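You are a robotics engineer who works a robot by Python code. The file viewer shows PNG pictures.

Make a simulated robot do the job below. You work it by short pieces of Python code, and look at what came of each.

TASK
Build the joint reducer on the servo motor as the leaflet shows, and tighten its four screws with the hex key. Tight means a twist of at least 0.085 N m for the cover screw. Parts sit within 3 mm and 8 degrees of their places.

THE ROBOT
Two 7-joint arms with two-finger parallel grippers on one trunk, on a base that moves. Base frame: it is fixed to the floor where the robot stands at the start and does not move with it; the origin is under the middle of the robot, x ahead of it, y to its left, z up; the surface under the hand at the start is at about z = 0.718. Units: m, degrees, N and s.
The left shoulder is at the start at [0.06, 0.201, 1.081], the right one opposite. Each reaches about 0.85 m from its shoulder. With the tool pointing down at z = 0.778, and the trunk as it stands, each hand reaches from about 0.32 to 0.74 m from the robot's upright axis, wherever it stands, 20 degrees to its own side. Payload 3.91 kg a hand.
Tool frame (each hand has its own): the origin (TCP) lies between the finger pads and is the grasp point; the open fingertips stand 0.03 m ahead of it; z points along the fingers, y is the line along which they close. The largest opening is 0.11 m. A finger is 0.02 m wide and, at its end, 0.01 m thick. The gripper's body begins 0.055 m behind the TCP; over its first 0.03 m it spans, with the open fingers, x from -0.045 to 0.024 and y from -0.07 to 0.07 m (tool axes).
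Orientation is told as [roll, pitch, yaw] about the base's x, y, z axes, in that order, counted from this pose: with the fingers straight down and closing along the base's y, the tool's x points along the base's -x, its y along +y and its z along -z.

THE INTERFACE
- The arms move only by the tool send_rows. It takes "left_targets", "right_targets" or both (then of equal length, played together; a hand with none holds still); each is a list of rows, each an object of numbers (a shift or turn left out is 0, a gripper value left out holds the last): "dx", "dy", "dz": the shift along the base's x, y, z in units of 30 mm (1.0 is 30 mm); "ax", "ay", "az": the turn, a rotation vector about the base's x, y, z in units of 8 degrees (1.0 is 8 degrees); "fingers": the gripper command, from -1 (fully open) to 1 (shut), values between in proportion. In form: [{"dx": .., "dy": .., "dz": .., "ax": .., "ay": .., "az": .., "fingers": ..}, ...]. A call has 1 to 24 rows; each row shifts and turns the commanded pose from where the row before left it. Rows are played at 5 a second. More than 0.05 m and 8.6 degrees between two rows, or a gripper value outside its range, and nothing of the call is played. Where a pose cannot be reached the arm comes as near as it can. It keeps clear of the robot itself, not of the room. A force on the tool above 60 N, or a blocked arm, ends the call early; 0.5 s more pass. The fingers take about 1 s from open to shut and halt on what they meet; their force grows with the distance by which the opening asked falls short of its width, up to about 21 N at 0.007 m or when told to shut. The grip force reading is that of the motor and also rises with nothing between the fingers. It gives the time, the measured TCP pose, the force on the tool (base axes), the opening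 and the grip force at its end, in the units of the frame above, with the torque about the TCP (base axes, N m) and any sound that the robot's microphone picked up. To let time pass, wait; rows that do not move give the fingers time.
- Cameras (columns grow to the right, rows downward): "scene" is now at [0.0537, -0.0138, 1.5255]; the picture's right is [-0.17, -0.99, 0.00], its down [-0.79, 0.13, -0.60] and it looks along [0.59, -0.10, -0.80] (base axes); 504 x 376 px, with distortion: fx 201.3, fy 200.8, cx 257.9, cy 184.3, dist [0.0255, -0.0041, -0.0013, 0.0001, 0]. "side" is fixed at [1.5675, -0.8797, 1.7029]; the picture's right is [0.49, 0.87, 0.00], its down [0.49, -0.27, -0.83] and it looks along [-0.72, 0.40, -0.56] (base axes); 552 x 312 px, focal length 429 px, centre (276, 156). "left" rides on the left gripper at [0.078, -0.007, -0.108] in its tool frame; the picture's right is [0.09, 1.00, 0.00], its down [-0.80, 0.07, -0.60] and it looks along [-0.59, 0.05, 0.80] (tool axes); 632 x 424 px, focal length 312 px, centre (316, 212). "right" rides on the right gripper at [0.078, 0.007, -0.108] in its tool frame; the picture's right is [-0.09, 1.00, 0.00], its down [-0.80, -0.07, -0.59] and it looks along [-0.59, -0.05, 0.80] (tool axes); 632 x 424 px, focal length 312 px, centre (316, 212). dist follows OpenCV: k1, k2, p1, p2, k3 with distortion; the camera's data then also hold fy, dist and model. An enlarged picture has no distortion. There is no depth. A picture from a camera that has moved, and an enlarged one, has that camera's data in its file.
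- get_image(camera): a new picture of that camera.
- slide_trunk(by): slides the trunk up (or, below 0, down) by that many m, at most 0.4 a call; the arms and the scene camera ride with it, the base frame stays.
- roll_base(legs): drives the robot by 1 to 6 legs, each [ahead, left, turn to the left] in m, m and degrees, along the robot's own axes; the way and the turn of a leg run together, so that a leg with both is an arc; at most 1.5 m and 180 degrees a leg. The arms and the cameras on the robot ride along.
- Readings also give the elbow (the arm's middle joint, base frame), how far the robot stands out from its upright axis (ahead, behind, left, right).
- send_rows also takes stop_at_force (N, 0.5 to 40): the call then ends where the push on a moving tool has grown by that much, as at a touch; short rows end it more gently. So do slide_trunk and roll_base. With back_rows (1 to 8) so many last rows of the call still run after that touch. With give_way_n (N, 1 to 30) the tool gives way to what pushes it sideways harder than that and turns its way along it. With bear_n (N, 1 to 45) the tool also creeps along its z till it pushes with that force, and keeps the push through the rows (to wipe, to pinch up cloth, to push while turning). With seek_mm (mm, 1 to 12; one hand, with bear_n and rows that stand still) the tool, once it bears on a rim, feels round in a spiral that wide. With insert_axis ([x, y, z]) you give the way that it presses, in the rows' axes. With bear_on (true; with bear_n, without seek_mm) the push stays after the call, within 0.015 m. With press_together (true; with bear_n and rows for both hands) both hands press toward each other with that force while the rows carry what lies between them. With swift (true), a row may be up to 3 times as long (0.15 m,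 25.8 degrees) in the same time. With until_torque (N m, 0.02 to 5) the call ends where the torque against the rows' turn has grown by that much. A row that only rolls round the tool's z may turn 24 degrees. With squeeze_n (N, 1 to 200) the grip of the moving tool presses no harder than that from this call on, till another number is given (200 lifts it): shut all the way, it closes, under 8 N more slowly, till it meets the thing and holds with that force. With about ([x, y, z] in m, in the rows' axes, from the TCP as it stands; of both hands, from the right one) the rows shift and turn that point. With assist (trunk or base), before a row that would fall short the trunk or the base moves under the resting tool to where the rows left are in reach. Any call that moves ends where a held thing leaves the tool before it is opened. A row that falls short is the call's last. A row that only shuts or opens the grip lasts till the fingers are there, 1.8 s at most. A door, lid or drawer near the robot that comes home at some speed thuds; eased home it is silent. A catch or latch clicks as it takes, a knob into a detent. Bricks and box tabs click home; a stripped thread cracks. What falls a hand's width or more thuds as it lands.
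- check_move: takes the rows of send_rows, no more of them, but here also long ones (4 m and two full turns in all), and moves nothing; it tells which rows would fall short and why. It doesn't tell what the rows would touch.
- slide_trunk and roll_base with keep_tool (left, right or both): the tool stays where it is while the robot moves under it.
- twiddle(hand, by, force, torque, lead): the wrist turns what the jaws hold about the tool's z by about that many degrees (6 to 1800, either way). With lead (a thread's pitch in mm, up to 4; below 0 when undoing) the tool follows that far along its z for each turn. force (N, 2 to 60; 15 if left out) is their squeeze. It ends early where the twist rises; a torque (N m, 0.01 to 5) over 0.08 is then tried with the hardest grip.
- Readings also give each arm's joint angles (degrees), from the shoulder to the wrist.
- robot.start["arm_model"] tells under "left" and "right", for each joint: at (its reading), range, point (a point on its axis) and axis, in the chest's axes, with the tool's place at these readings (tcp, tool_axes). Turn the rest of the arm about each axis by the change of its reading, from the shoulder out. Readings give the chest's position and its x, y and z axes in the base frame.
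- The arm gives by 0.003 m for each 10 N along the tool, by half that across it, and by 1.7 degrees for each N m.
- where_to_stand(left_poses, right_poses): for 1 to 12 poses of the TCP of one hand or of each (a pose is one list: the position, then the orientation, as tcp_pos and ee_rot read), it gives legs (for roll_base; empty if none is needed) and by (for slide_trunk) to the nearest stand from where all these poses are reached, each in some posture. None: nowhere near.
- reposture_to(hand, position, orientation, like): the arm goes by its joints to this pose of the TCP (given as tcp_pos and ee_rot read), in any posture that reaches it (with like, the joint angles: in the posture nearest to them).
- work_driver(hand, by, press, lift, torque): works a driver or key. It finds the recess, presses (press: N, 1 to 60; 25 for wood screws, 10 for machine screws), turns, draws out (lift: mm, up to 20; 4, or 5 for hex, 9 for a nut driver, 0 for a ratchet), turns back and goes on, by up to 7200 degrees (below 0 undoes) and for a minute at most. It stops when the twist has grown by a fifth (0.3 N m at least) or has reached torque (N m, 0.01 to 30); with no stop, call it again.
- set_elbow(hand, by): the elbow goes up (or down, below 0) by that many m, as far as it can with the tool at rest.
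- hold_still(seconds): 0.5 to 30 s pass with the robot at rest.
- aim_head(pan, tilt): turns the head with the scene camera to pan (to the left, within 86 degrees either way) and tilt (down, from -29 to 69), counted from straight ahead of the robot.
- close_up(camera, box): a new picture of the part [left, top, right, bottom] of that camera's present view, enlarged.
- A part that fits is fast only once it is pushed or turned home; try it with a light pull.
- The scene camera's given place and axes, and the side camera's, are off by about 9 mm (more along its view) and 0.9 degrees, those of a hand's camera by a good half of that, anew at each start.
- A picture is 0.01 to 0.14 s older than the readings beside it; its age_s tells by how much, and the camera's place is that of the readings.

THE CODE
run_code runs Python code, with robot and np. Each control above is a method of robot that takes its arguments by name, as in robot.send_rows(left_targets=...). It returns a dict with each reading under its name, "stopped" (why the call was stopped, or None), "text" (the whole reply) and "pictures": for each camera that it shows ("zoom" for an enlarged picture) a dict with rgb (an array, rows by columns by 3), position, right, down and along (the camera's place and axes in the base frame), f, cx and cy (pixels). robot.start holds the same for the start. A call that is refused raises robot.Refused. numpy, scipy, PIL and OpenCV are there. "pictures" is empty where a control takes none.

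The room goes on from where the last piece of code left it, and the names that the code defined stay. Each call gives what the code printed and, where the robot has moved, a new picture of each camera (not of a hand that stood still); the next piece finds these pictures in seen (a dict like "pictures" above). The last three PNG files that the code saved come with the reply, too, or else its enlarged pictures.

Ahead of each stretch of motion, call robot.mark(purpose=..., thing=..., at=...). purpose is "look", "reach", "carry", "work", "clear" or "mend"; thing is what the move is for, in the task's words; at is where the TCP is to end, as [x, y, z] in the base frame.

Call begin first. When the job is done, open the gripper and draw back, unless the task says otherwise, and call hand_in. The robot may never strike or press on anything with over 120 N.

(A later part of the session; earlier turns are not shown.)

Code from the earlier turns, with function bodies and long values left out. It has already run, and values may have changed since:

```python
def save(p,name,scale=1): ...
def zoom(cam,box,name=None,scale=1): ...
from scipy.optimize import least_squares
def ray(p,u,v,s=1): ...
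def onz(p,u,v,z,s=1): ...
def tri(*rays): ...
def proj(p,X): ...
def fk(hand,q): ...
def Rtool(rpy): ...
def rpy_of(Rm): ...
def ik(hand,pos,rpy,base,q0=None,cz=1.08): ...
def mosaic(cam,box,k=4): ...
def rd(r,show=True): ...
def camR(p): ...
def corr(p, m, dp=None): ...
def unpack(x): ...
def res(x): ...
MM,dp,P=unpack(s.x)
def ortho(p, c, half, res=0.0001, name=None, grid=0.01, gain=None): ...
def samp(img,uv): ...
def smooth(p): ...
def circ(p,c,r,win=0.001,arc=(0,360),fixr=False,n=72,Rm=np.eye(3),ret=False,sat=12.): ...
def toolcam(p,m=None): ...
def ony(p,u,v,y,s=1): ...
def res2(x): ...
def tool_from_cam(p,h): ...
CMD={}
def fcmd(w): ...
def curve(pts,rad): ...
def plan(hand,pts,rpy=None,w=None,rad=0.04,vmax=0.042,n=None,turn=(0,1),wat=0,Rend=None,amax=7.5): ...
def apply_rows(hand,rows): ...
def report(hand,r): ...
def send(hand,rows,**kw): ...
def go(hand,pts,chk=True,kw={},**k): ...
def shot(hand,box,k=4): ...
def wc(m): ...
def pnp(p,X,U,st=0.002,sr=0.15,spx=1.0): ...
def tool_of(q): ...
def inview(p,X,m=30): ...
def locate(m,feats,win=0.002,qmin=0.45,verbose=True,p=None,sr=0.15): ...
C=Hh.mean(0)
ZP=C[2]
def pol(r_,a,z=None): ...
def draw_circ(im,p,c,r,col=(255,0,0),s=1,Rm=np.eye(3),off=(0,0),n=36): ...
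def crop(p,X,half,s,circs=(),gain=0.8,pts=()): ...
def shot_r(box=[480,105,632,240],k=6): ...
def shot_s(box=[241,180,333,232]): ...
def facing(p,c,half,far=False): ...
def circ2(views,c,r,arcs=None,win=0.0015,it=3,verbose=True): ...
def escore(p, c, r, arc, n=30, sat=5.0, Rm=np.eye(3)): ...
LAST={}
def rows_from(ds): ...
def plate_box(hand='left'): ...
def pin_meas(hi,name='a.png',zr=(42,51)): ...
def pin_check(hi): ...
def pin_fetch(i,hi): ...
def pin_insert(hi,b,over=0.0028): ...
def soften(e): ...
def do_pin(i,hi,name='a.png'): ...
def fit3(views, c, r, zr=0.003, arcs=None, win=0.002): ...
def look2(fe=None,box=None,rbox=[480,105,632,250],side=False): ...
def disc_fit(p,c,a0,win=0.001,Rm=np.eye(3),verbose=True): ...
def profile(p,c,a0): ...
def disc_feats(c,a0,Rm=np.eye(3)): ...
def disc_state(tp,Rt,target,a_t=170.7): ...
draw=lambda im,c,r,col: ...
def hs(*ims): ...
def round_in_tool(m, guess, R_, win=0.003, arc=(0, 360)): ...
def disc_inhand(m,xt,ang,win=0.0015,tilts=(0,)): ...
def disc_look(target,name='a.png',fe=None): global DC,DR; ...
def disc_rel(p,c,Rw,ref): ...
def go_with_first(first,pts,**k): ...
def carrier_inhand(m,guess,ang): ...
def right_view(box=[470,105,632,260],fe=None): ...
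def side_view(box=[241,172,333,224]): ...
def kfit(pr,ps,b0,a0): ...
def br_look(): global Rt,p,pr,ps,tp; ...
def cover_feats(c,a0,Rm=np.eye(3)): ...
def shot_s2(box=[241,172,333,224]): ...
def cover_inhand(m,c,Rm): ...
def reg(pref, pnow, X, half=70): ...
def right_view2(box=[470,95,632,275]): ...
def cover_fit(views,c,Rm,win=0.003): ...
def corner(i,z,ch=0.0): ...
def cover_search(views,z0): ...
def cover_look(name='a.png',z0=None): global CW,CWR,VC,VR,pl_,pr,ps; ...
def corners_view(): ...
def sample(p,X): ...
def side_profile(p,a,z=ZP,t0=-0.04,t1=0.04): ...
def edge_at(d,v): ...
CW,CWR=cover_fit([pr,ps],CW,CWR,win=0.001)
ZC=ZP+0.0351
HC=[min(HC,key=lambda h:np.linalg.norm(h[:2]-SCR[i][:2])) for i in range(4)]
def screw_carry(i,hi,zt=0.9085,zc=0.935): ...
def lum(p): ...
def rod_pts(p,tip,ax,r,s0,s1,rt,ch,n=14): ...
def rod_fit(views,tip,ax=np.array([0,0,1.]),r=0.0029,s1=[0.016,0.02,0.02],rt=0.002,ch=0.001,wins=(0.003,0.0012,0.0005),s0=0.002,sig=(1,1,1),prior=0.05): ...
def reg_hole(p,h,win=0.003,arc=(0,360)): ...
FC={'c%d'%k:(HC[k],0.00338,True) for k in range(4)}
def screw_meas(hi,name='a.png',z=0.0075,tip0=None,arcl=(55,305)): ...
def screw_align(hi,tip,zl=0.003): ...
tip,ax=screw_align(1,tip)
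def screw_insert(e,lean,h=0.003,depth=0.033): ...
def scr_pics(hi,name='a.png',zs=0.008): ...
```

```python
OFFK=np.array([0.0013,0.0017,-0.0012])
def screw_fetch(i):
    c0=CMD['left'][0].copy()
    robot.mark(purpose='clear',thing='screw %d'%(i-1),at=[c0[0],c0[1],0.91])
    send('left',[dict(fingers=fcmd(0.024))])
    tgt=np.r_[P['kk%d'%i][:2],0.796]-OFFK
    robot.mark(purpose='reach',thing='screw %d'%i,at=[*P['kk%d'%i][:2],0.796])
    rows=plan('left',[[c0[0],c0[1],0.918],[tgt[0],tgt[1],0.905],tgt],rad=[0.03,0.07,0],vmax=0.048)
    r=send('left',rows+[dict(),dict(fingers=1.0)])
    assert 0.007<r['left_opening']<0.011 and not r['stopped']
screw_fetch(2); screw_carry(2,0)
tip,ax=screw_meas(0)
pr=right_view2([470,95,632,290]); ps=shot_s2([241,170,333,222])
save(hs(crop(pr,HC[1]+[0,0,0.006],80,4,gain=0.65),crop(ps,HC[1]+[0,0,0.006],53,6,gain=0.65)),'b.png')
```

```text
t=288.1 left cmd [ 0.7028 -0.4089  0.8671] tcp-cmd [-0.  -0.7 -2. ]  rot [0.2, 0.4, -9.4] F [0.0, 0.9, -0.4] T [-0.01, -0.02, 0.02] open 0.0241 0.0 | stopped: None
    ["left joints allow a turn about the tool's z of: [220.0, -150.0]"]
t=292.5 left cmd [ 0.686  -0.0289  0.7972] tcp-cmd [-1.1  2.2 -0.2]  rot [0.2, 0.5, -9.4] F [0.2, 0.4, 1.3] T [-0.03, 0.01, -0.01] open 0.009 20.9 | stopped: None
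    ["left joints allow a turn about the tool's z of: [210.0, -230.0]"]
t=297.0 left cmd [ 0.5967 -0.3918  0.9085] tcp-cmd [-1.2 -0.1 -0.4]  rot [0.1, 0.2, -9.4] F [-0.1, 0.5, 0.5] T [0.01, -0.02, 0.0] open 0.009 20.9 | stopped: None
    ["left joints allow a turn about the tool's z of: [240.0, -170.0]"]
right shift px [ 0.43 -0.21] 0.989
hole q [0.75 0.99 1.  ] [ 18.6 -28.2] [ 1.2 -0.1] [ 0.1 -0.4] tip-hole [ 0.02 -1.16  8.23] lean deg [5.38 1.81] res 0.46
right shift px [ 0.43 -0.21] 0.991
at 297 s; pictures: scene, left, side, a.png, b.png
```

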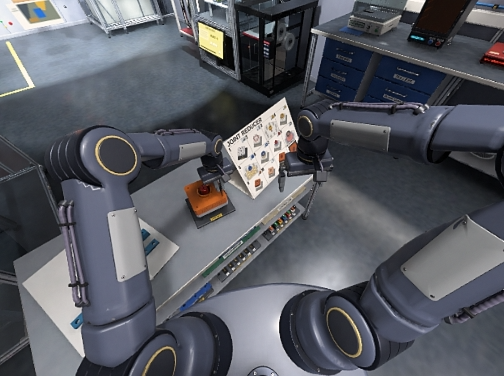

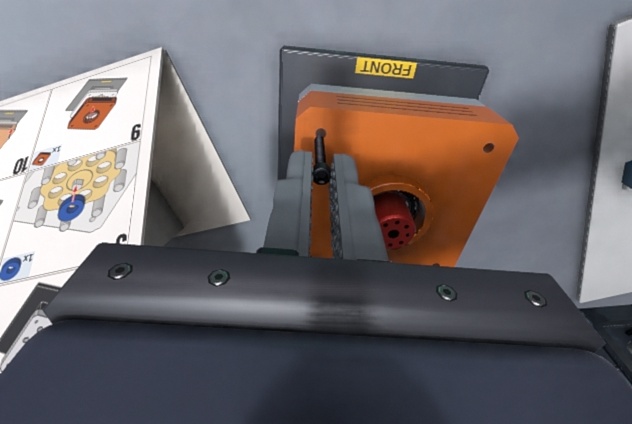

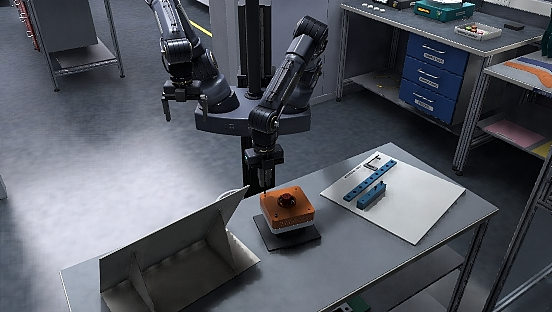

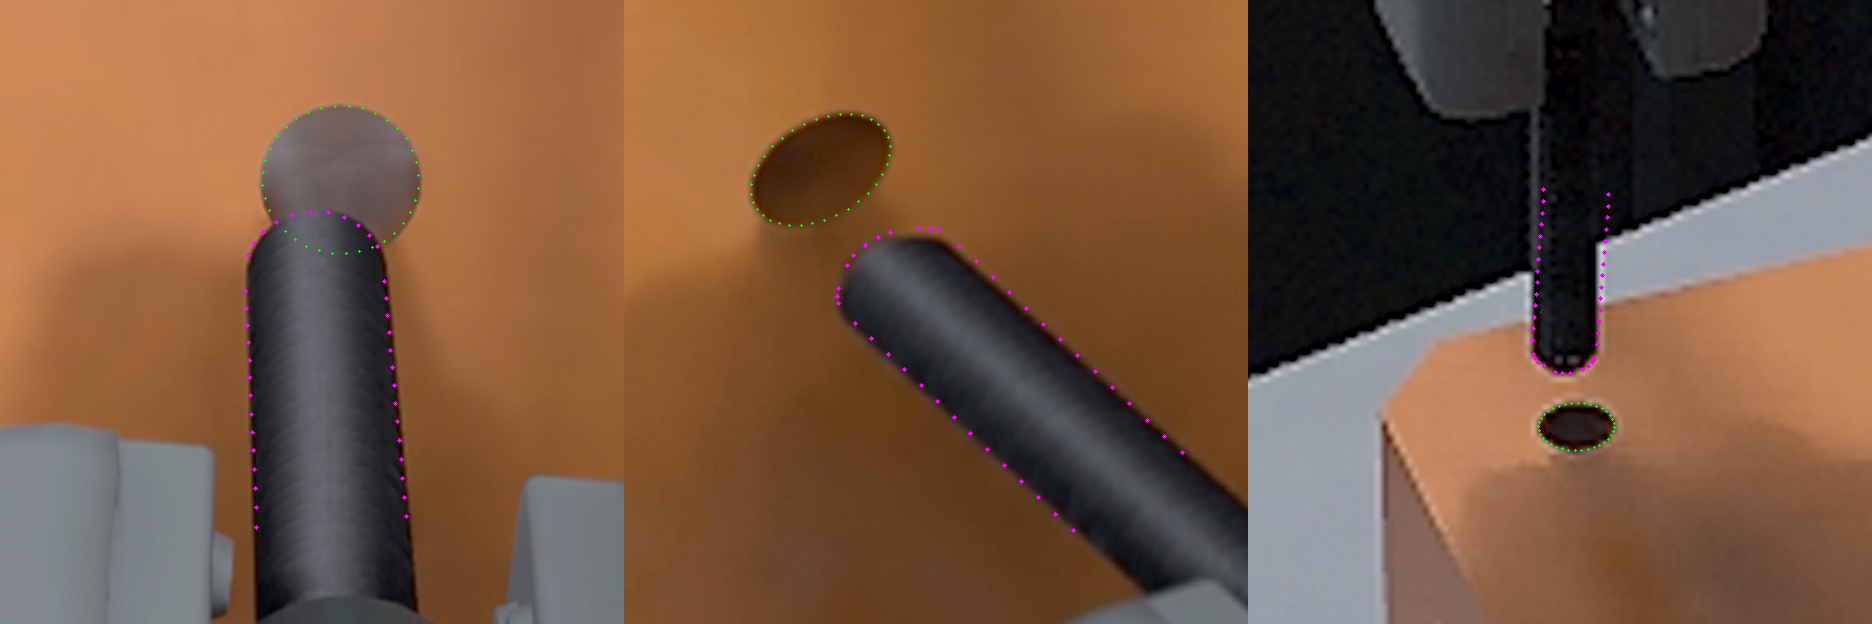

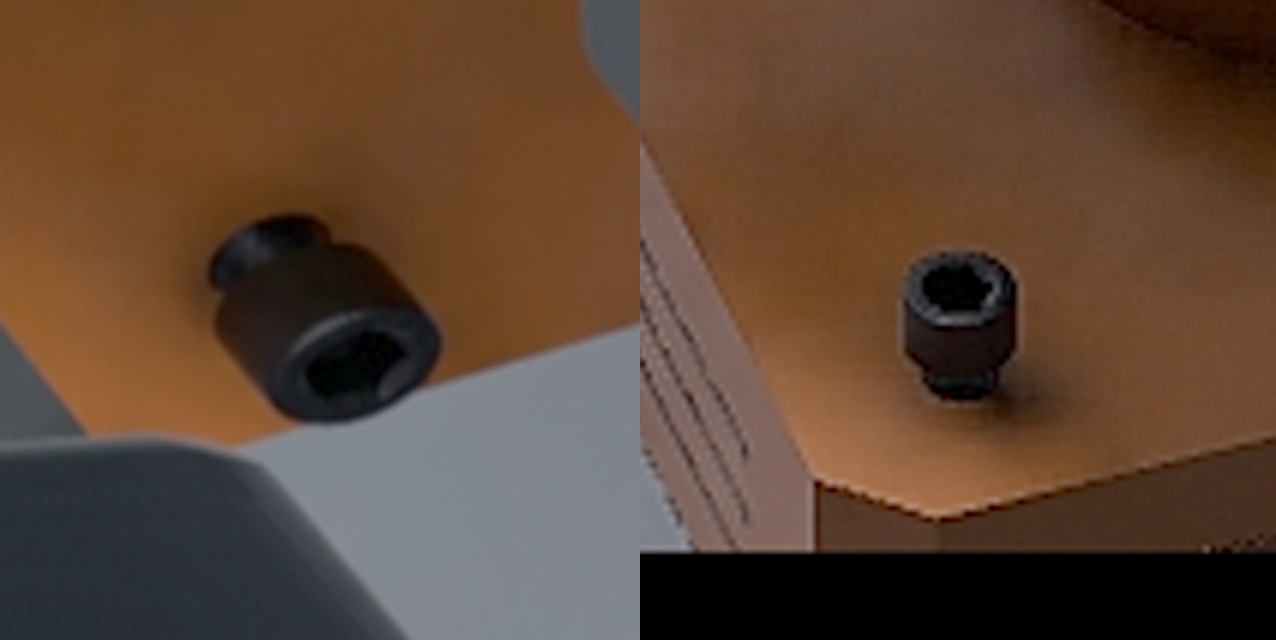

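```python
tip,ax,e=rod_fit([LAST['pl'],LAST['pr'],LAST['ps']],LAST['tip'],s1=[0.018,0.022,0.007],wins=(0.0008,0.0004),sig=(1.5,1,1),prior=0.01); print(((tip-HC[0])*1000).round(2),np.degrees(ax[:2]).round(2),e)
def screw_meas2(hi,z,ax,name='a.png',ss=0.02):
    # near the hole: sides of the shank only, height from the move
    h=HC[hi]
    m=shot('left',[250,90,390,190],6); pl,q1,d1=reg_hole(wc(m),h,0.0028,(100,250))
    pr,q2,d2=reg_hole(right_view2([470,95,632,290]),h,0.0005); ps,q3,d3=reg_hole(shot_s2([241,170,333,222]),h,0.0004)
    views=[pl,pr,ps]; x=h[:2].copy()
    for w in(0.002,0.0008,0.0004):
        obs=[]
        for p,s in zip(views,[0.018,0.02,ss]):
            X,N=rod_pts(p,np.r_[x,h[2]+z],ax,0.0029,0.004 if p is not pl else 0.006,s,0.002,0.001); X=X[:28];N=N[:28]
            px=np.linalg.norm(h-p['position'])/p['f']; o=np.arange(-w,w+1e-9,px*0.3); Q=X[:,None]+N[:,None]*o[None,:,None]; I=lum(p)
            gi=samp(I,proj(p,Q-N[:,None]*px*1.2)).max(-1); go_=samp(I,proj(p,Q+N[:,None]*px*1.2)).max(-1); g=np.log((go_+12)/(gi+12))
            k=((go_-gi)*(g>0.6*g.max(1,keepdims=True))).argmax(1); ok=g.max(1)>0.15; obs.append((N[ok,:2],o[k][ok],px))
        s_=least_squares(lambda d:np.concatenate([(n@d-o)/0.00012 for n,o,px in obs]),[0,0],loss='cauchy',x_scale=1e-3); x=x+s_.x
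    tip=np.r_[x,h[2]+z]; print('hole q',np.round([q1,q2,q3],2),'tip-hole',((tip-h)*1000).round(2),'res',np.median(np.abs(s_.fun)).round(2))
    save(hs(*[crop(p,tip+[0,0,0.005],hf,sc,[(h,0.0034,(0,255,0))],gain=0.65,pts=rod_pts(p,tip,ax,0.0029,0.002,0.02,0.002,0.001)[0]) for p,hf,sc in[(pl,130,2.4),(pr,78,4),(ps,52,6)]]),name)
    return tip
def screw_align(hi,tip,ax,zl=0.003,ss=0.02):
    e=HC[hi]-tip; e2=soften(e[:2]); dz=min(e[2]+zl,0)
    send('left',rows_from([np.r_[e2*0.55,dz*0.3],np.r_[e2*0.45,dz*0.4],[0,0,dz*0.3]])+[dict()])
    return screw_meas2(hi,zl,ax,ss=ss)
tip=screw_align(0,tip,ax,ss=0.011)
```

```text
[ 0.1  -1.11  8.26] [2.22 1.44] 0.33240958274775223
t=297.9 left cmd [ 0.5966 -0.3911  0.9032] tcp-cmd [-0.6  1.1  1. ]  rot [0.1, 0.2, -9.4] F [-1.1, 0.2, -0.3] T [-0.01, 0.0, 0.04] open 0.009 21.0 | stopped: None
    ["left joints allow a turn about the tool's z of: [240.0, -170.0]"]
right shift px [ 0.45 -0.06] 0.991
hole q [0.88 0.85 0.81] tip-hole [ 0.51 -0.01  3.  ] res 0.58
at 298 s; pictures: scene, left, side, a.png
```

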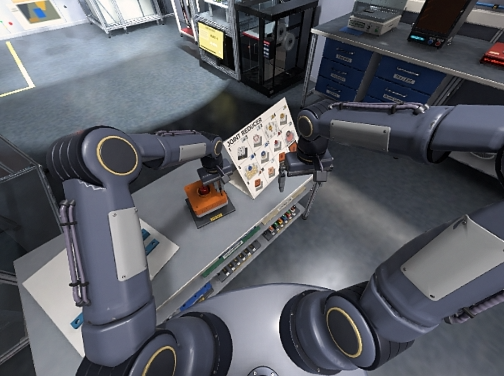

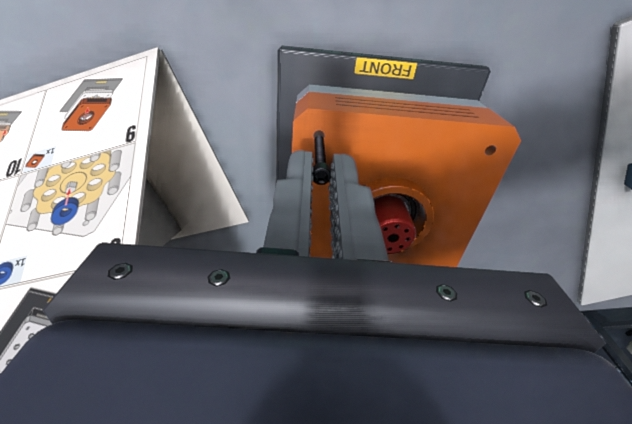

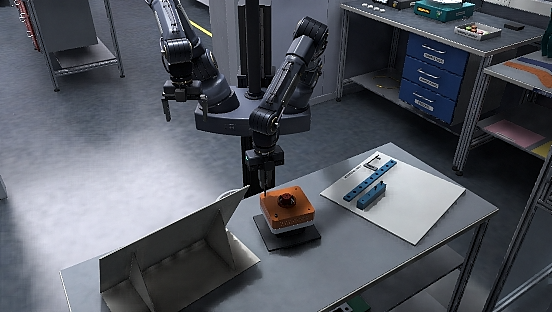

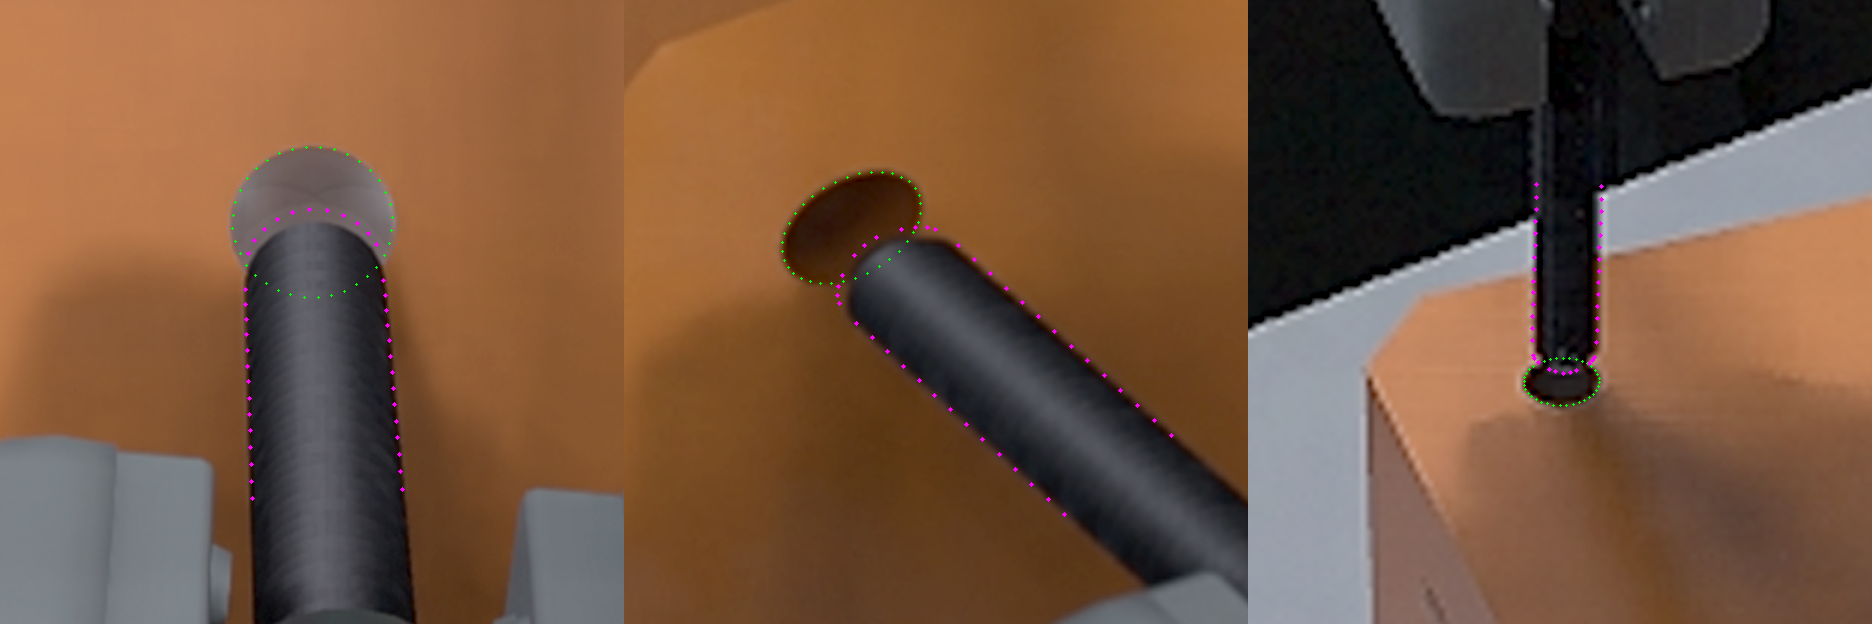

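```python
r=screw_insert([-0.0007,0.0],np.radians([0.8,1.0]),h=0.0033)
scr_pics(0)
```

```text
t=300.5 left cmd [ 0.5956 -0.3918  0.8669] tcp-cmd [-2.4  1.4 -0.2]  rot [0.1, 0.2, -9.4] F [0.2, 0.7, 0.0] T [0.0, 0.02, 0.0] open 0.009 21.0 | stopped: None
    ["left joints allow a turn about the tool's z of: [240.0, -170.0]"]
right shift px [ 0.51 -0.32] 0.993
at 301 s; pictures: scene, left, side, a.png
```

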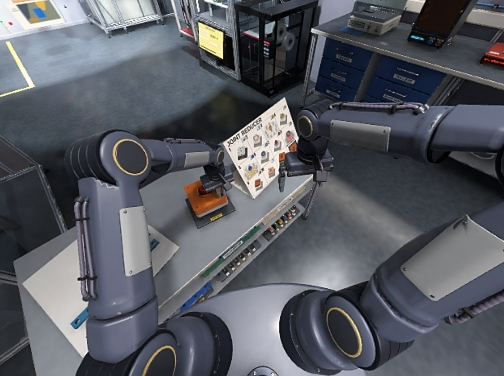

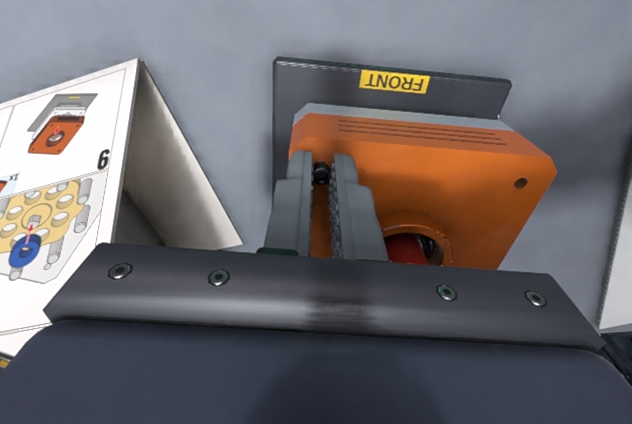

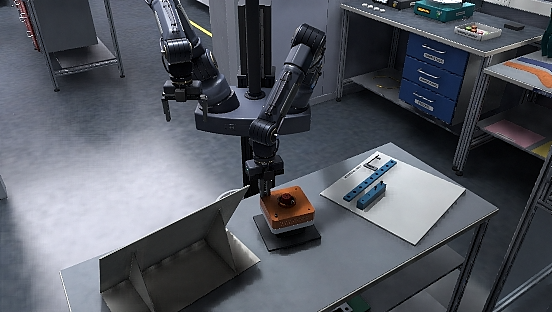

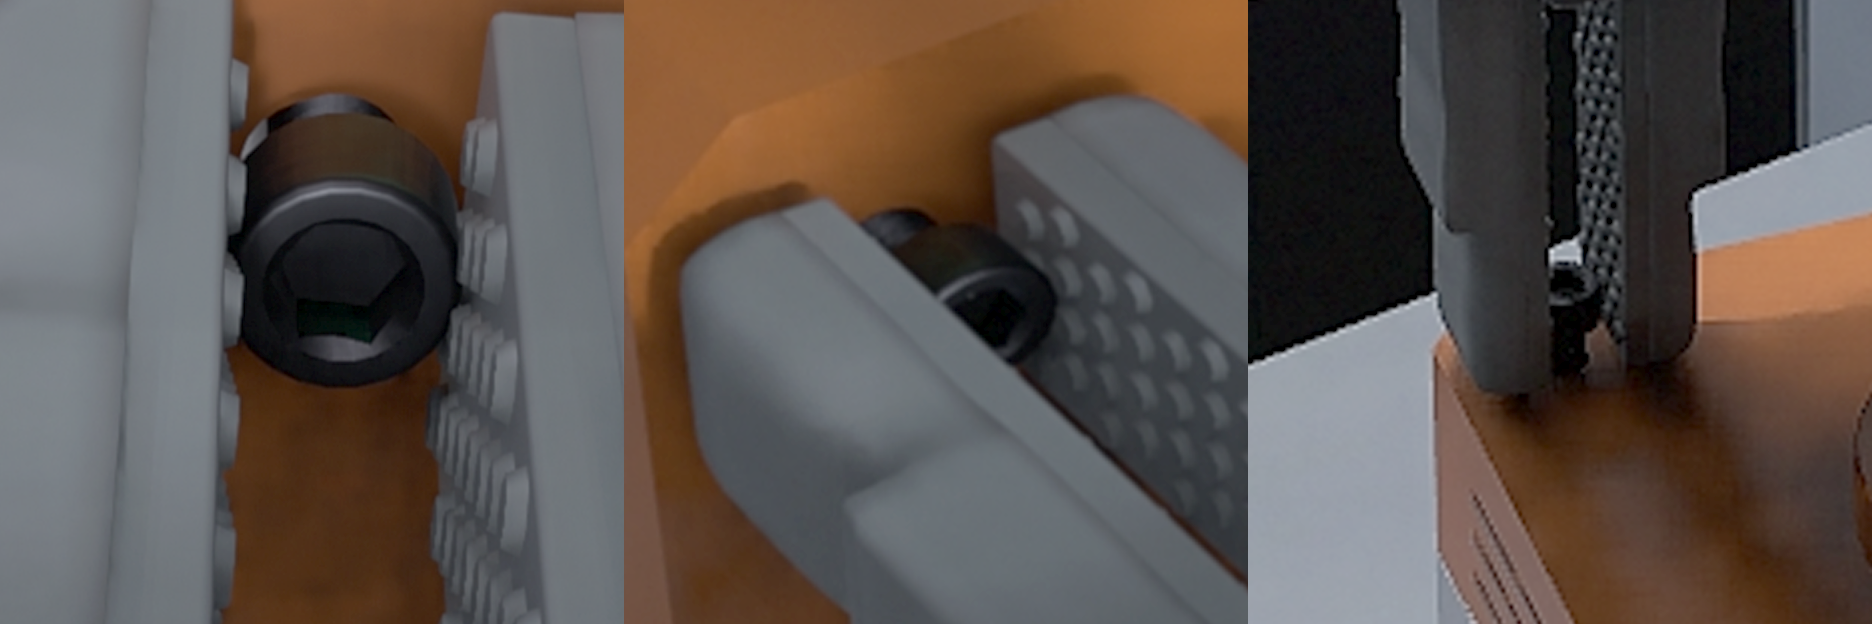

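```python
AIM=np.array([-0.002,0.0015])
screw_fetch(3); screw_carry(3,2)
tip,ax=screw_meas(2)
pr=right_view2([470,95,632,290]); ps=shot_s2([241,170,333,222])
save(hs(crop(pr,HC[0]+[0,0,0.006],80,4,gain=0.65),crop(ps,HC[0]+[0,0,0.006],53,6,gain=0.65)),'b.png')
```

```text
t=301.3 left cmd [ 0.5956 -0.3918  0.8669] tcp-cmd [-2.6  1.2 -0. ]  rot [0.1, 0.3, -9.4] F [0.8, 0.3, -0.1] T [0.0, 0.0, 0.03] open 0.0241 0.0 | stopped: None
    ["left joints allow a turn about the tool's z of: [240.0, -170.0]"]
t=305.9 left cmd [0.6735 0.0091 0.7972] tcp-cmd [-1.6  2.2  0. ]  rot [0.1, 0.3, -9.5] F [-0.5, 0.7, 1.0] T [-0.03, -0.01, -0.01] open 0.0091 21.2 | stopped: None
    ["left joints allow a turn about the tool's z of: [200.0, -230.0]"]
t=310.0 left cmd [ 0.7204 -0.3011  0.9085] tcp-cmd [-1.2  2.3 -1.3]  rot [0.2, 0.3, -9.5] F [0.7, 0.4, 0.3] T [-0.02, 0.0, 0.03] open 0.0091 21.7 | stopped: None
    ["left joints allow a turn about the tool's z of: [220.0, -170.0]"]
right shift px [-0.07 -0.57] 0.991
hole q [0.61 0.93 1.  ] [ 14.4 -19.5] [0.3 0.2] [0.1 0.1] tip-hole [-0.09  1.04  8.88] lean deg [-0.07  0.22] res 0.34
right shift px [-0.07 -0.57] 0.989
at 310 s; pictures: scene, left, side, a.png, b.png
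```

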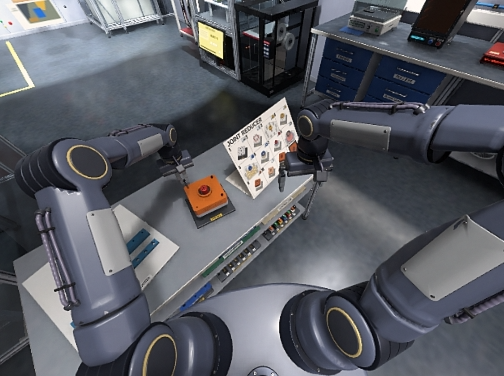

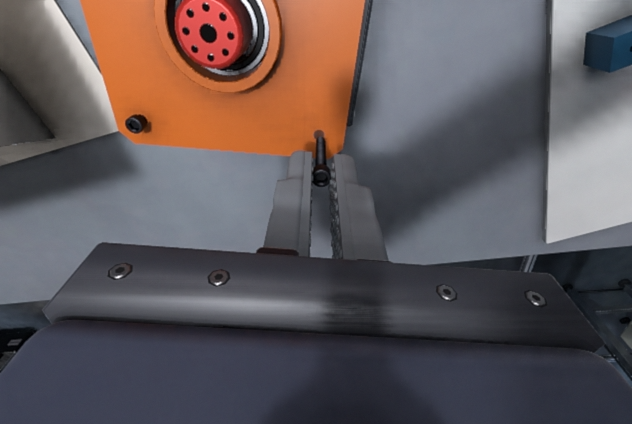

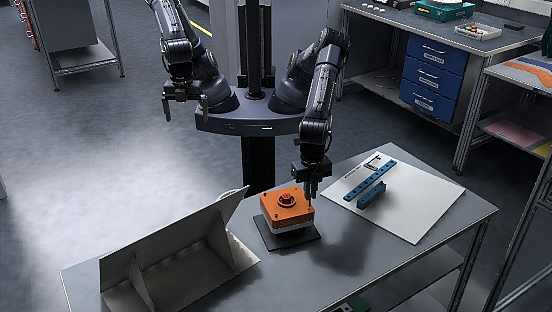

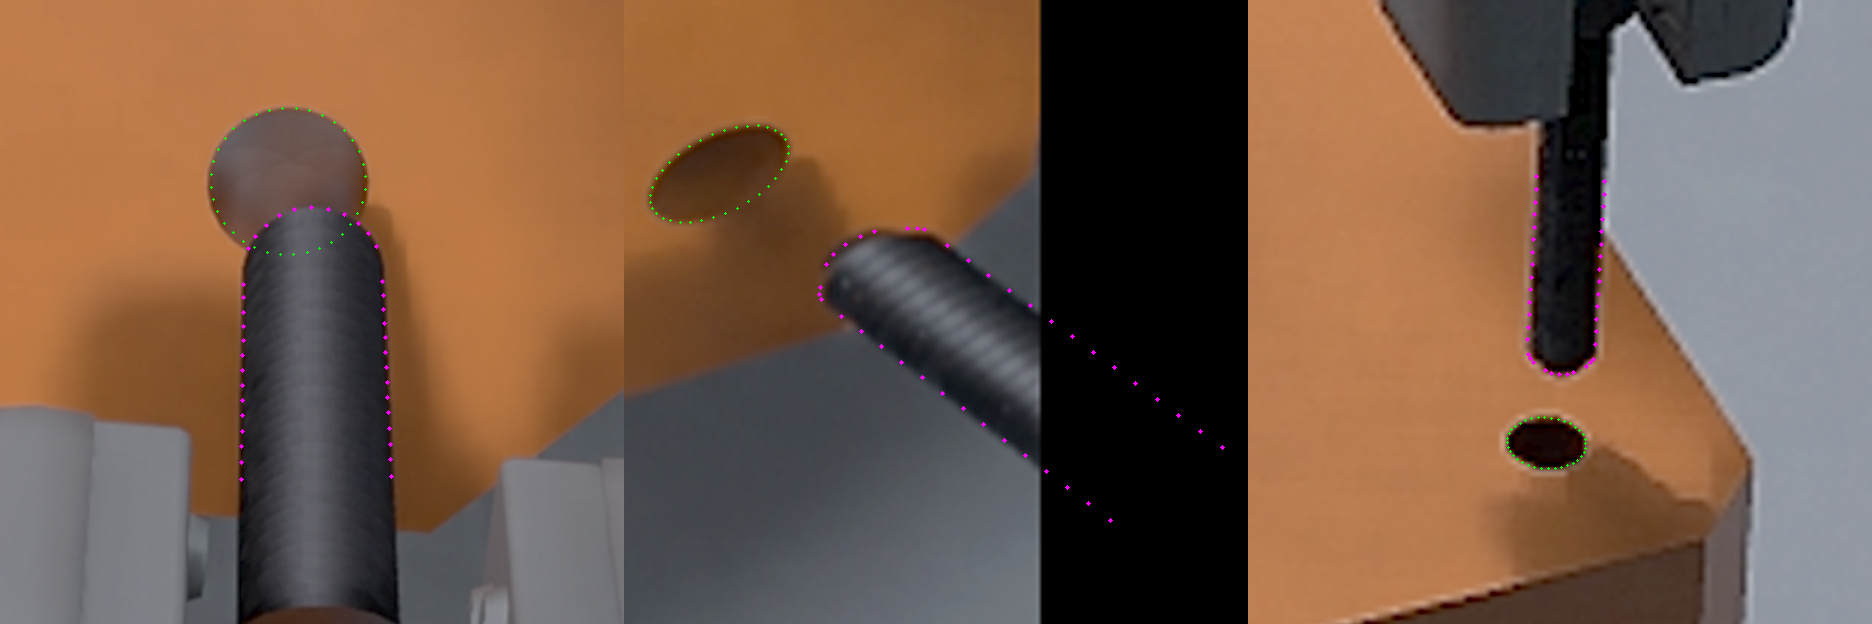

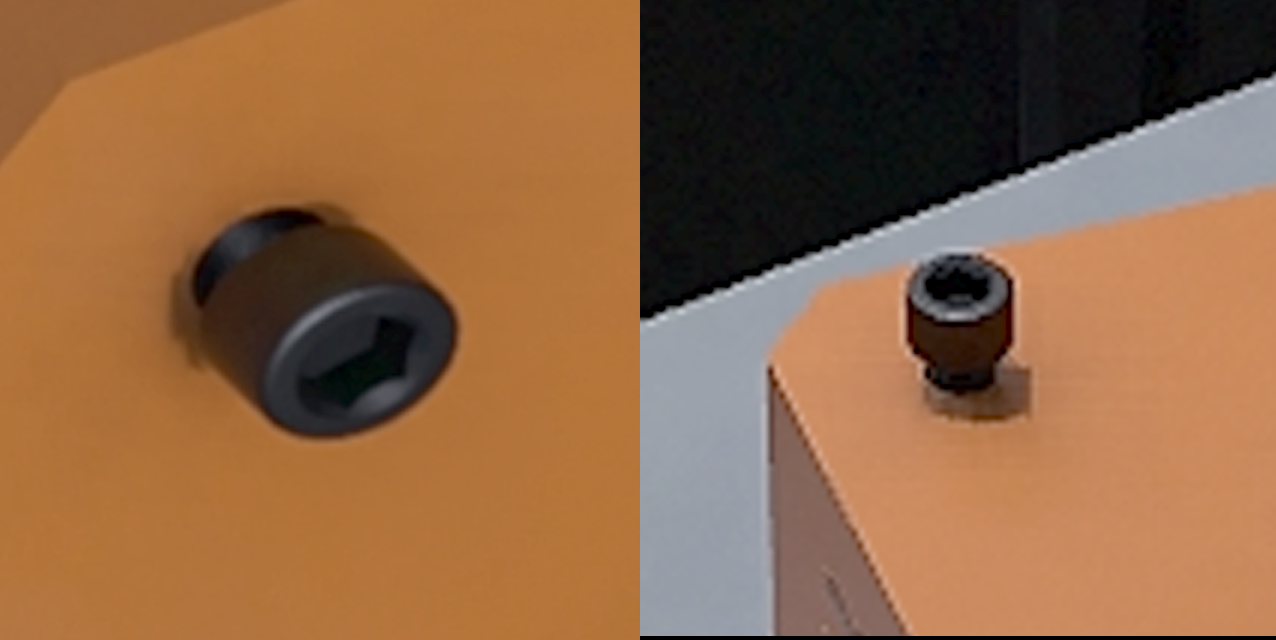

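```python
tip=screw_align(2,tip,ax)
e=(HC[2]-tip)[:2]
assert np.linalg.norm(e)<0.0011
r=screw_insert(e,ax[:2],h=0.003)
scr_pics(2,'b.png')
```

```text
t=310.9 left cmd [ 0.7205 -0.3017  0.9026] tcp-cmd [-0.8  0.9 -1.7]  rot [0.2, 0.3, -9.5] F [-0.3, 0.0, -0.8] T [-0.02, -0.02, 0.01] open 0.0091 20.5 | stopped: None
    ["left joints allow a turn about the tool's z of: [220.0, -170.0]"]
right shift px [-0.42 -0.26] 0.995
hole q [0.97 0.76 0.83] tip-hole [0.04 0.95 3.  ] res 0.48
t=313.5 left cmd [ 0.7205 -0.3024  0.8666] tcp-cmd [-1.   1.8  0.9]  rot [0.1, 0.3, -9.5] F [0.0, 0.3, -0.1] T [0.02, 0.01, 0.03] open 0.0091 21.0 | stopped: None
    ["left joints allow a turn about the tool's z of: [220.0, -170.0]"]
right shift px [-0.42 -0.35] 0.993
at 314 s; pictures: scene, left, side, a.png, b.png
```

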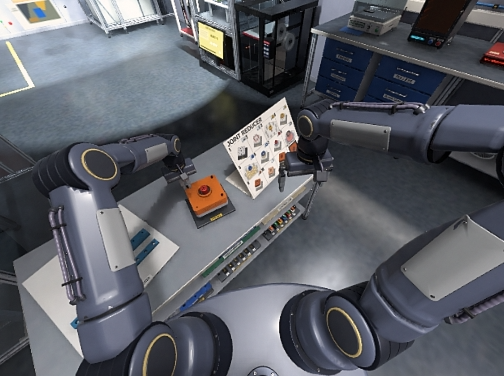

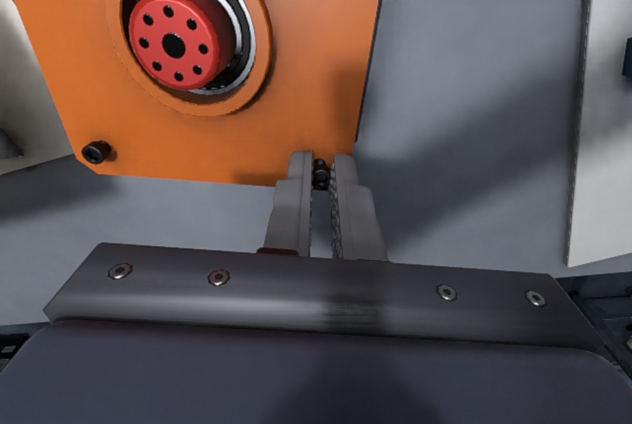

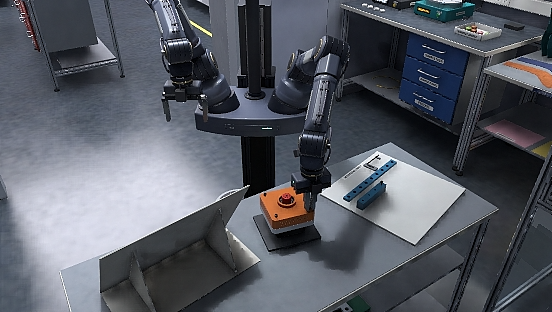

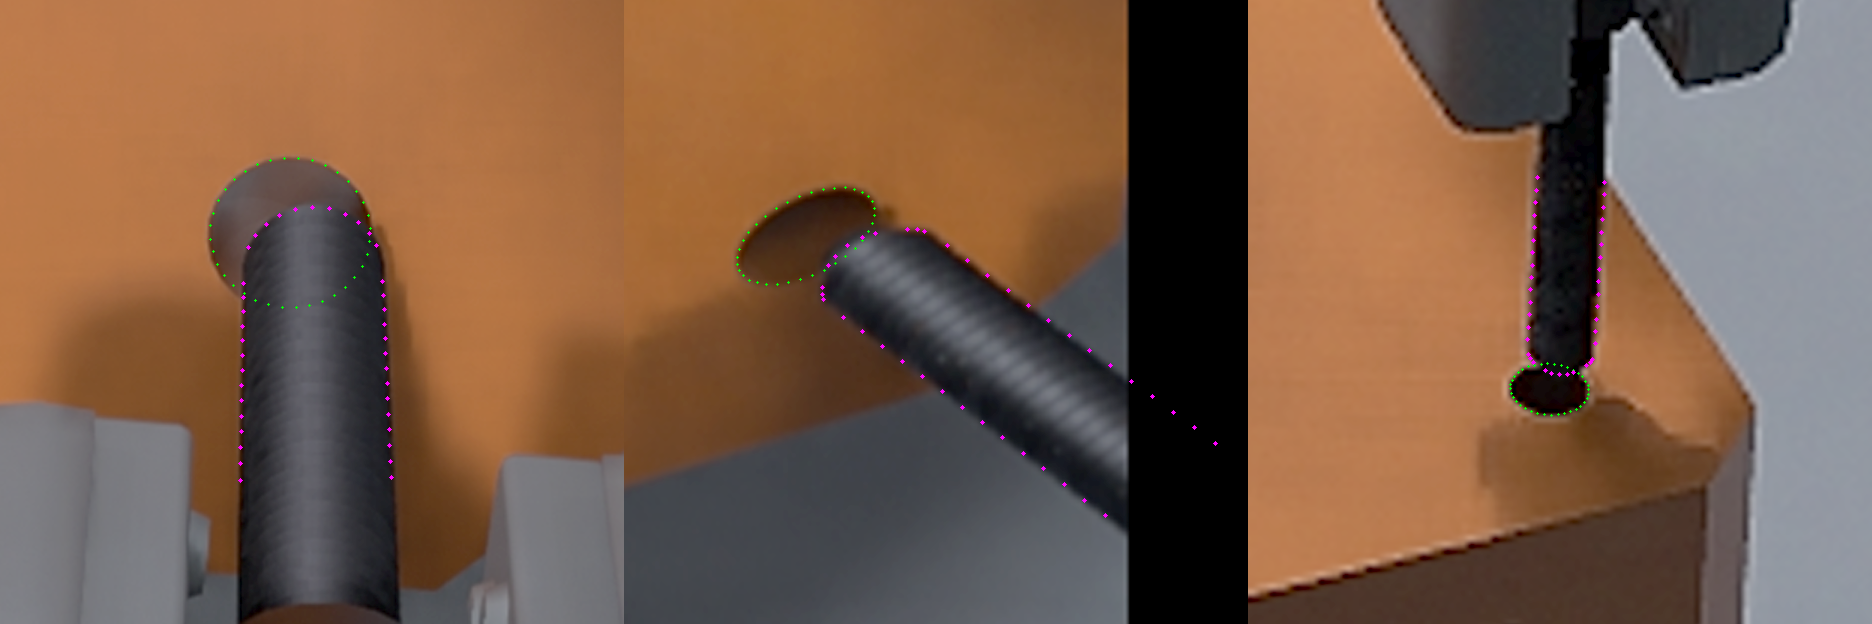

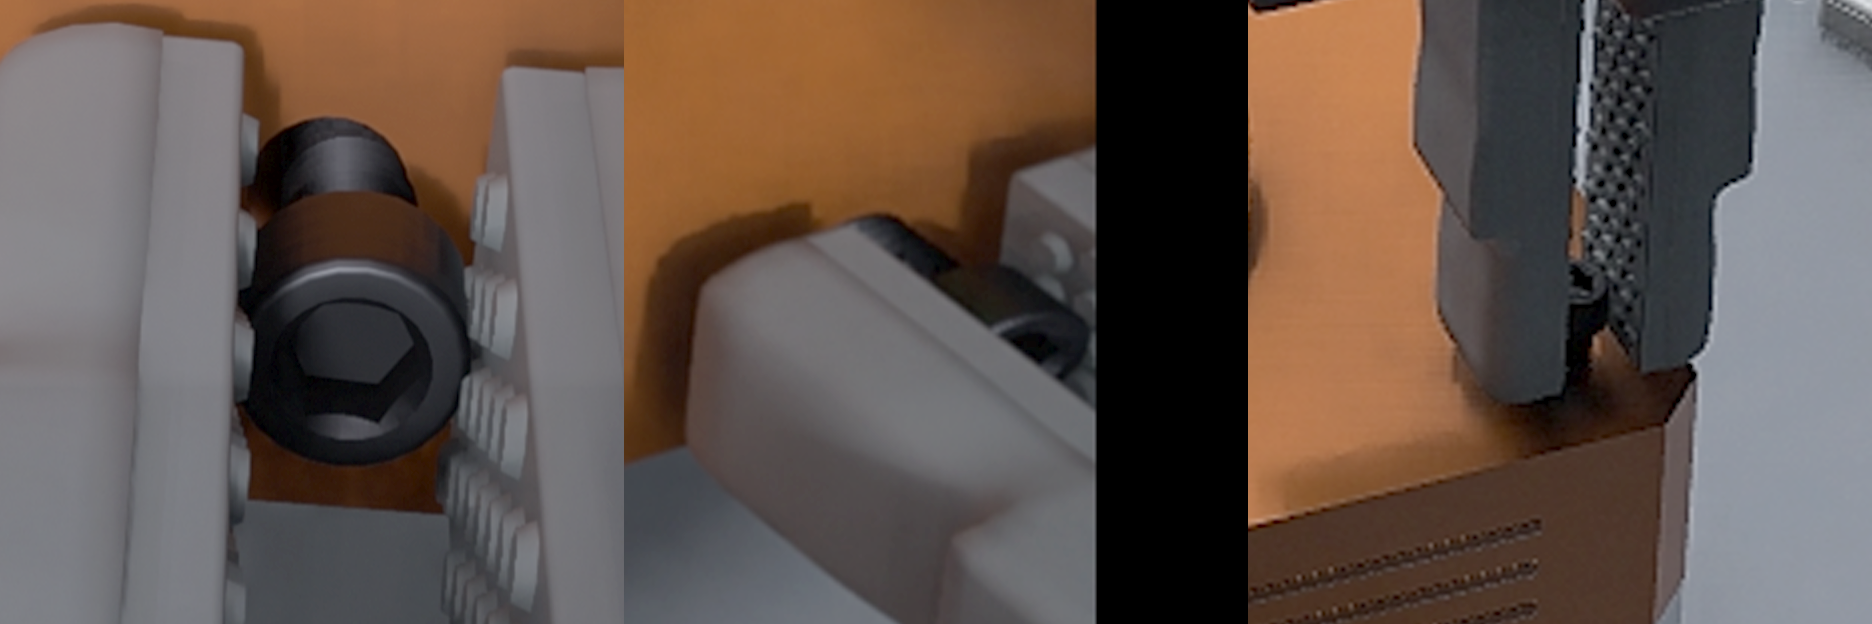

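```python
AIM=np.array([-0.0018,0.0007])
screw_fetch(4); screw_carry(4,3)
tip,ax=screw_meas(3)
pr=right_view2([470,95,632,290]); ps=shot_s2([241,170,333,222])
save(hs(crop(pr,HC[2]+[0,0,0.006],80,4,gain=0.65),crop(ps,HC[2]+[0,0,0.006],53,6,gain=0.65)),'b.png')
```

```text
t=314.3 left cmd [ 0.7205 -0.3024  0.8666] tcp-cmd [-0.9  2.   1.1]  rot [0.2, 0.4, -9.4] F [-0.9, -0.4, -0.3] T [0.01, -0.02, 0.02] open 0.024 0.0 | stopped: None
    ["left joints allow a turn about the tool's z of: [220.0, -170.0]"]
t=318.6 left cmd [0.661  0.047  0.7972] tcp-cmd [ 0.4  1.7 -1.9]  rot [0.1, 0.5, -9.4] F [0.7, -0.4, -0.4] T [-0.01, 0.0, 0.01] open 0.0093 20.6 | stopped: None
    ["left joints allow a turn about the tool's z of: [200.0, -240.0]"]
t=323.1 left cmd [ 0.6136 -0.2844  0.9085] tcp-cmd [-1.6  0.9 -0.9]  rot [0.1, 0.4, -9.4] F [0.1, 0.3, -1.3] T [-0.01, -0.01, -0.01] open 0.0093 20.9 | stopped: None
    ["left joints allow a turn about the tool's z of: [240.0, -190.0]"]
right shift px [-0.39 -0.26] 0.995
hole q [0.58 0.94 1.  ] [  4.1 -18. ] [ 0.5 -0.4] [ 0.  -0.3] tip-hole [ 0.83  1.33 10.18] lean deg [-1.5  -0.15] res 0.29
right shift px [-0.39 -0.26] 0.995
at 323 s; pictures: scene, left, side, a.png, b.png
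```

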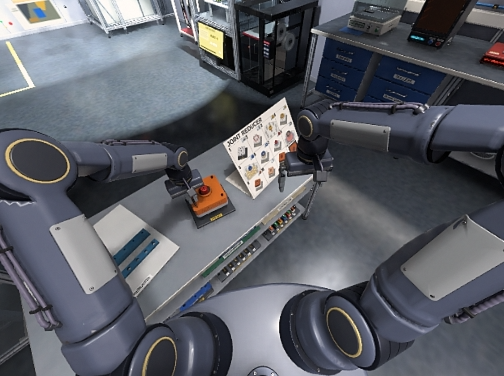

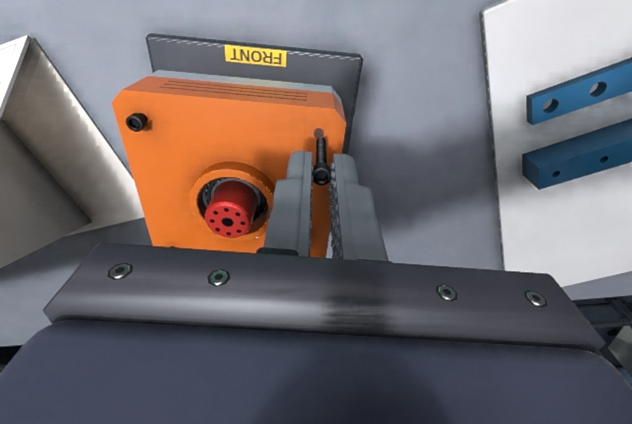

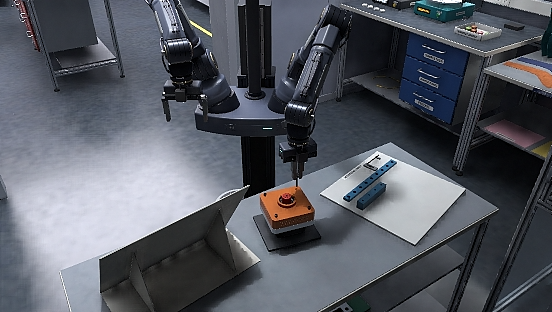

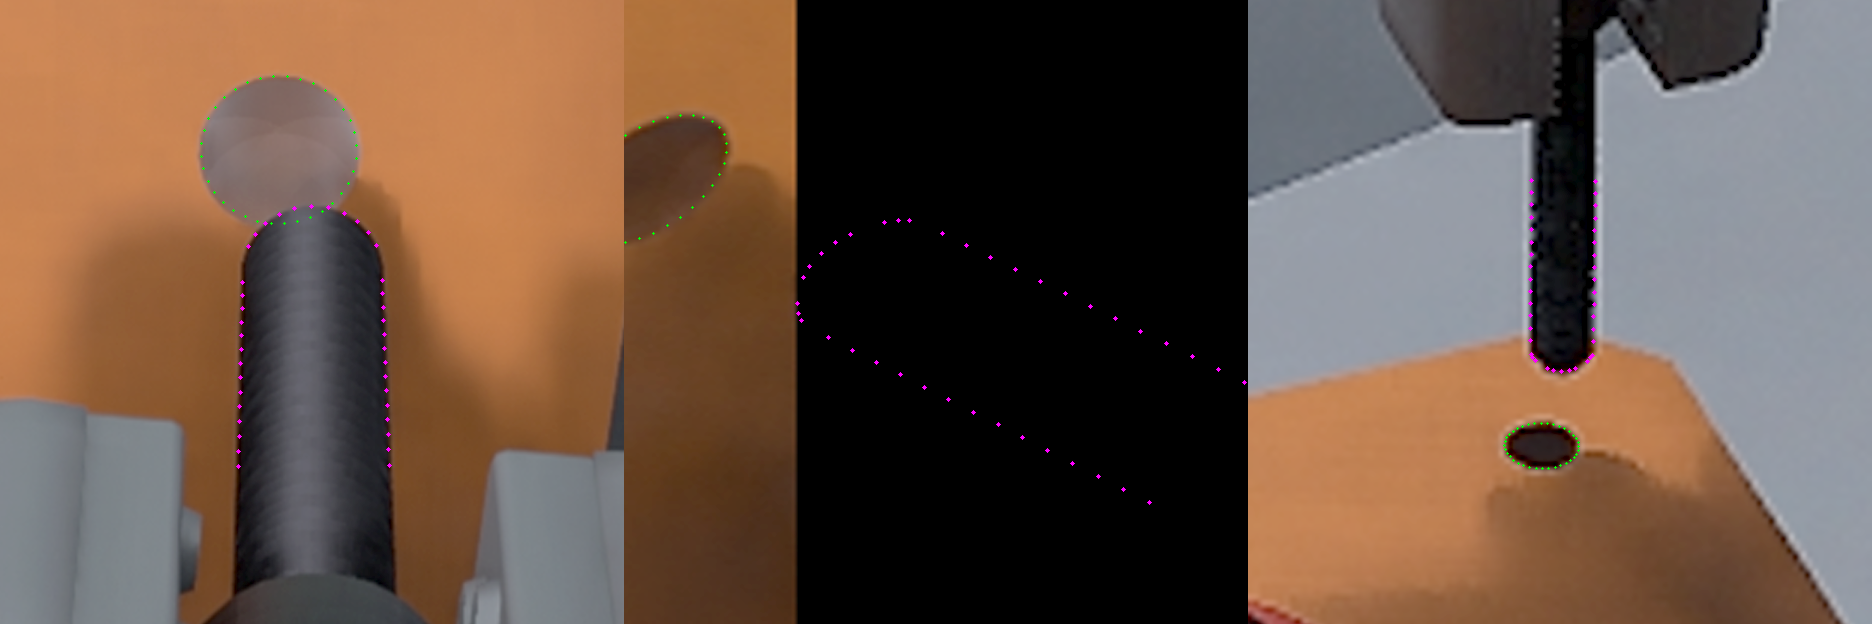

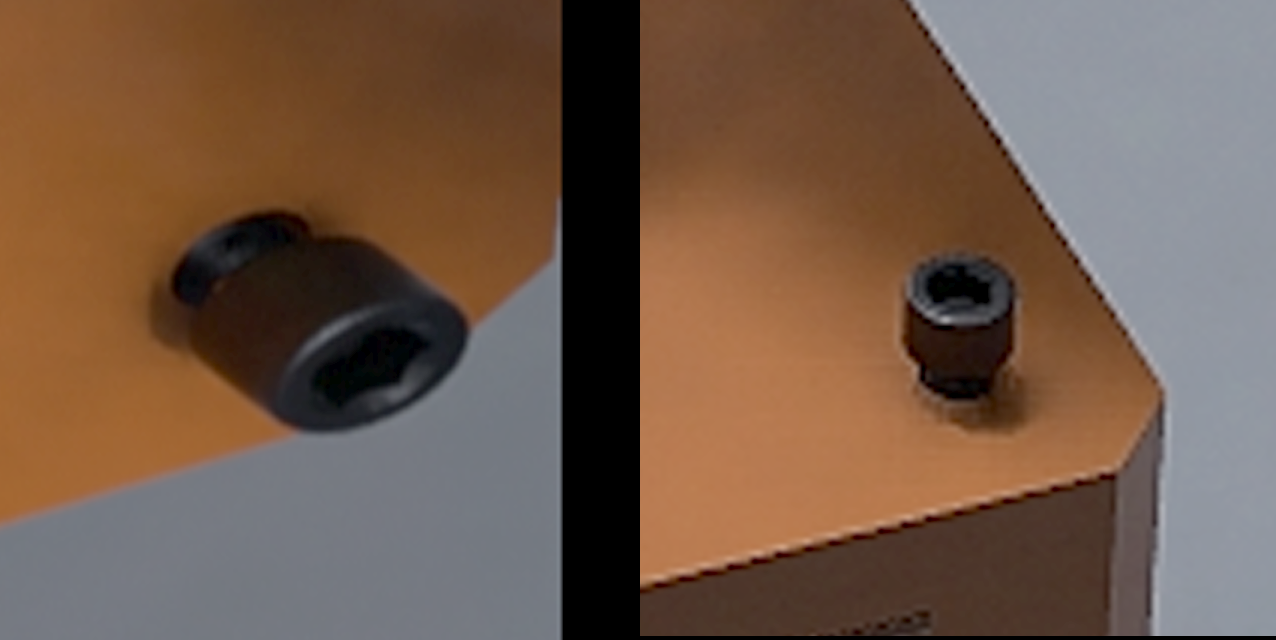

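```python
tip=screw_align(3,tip,ax)
e=(HC[3]-tip)[:2]
assert np.linalg.norm(e)<0.0011
r=screw_insert(e,ax[:2]*0.6,h=0.003,depth=0.0315)
scr_pics(3,'b.png')
```

```text
t=323.9 left cmd [ 0.6131 -0.2852  0.9013] tcp-cmd [-2.   1.3  0.6]  rot [0.2, 0.4, -9.4] F [-0.2, 0.0, 0.8] T [0.02, -0.02, 0.01] open 0.0093 21.0 | stopped: None
    ["left joints allow a turn about the tool's z of: [240.0, -190.0]"]
right shift px [-0.41 -0.15] 0.996
hole q [0.81 0.79 0.86] tip-hole [-1.08  1.82  3.  ] res 0.57
Traceback (most recent call last):
  File "code128", line 3, in <module>
    assert np.linalg.norm(e)<0.0011
           ^^^^^^^^^^^^^^^^^^^^^^^^
AssertionError
at 324 s; pictures: scene, left, side, a.png
```

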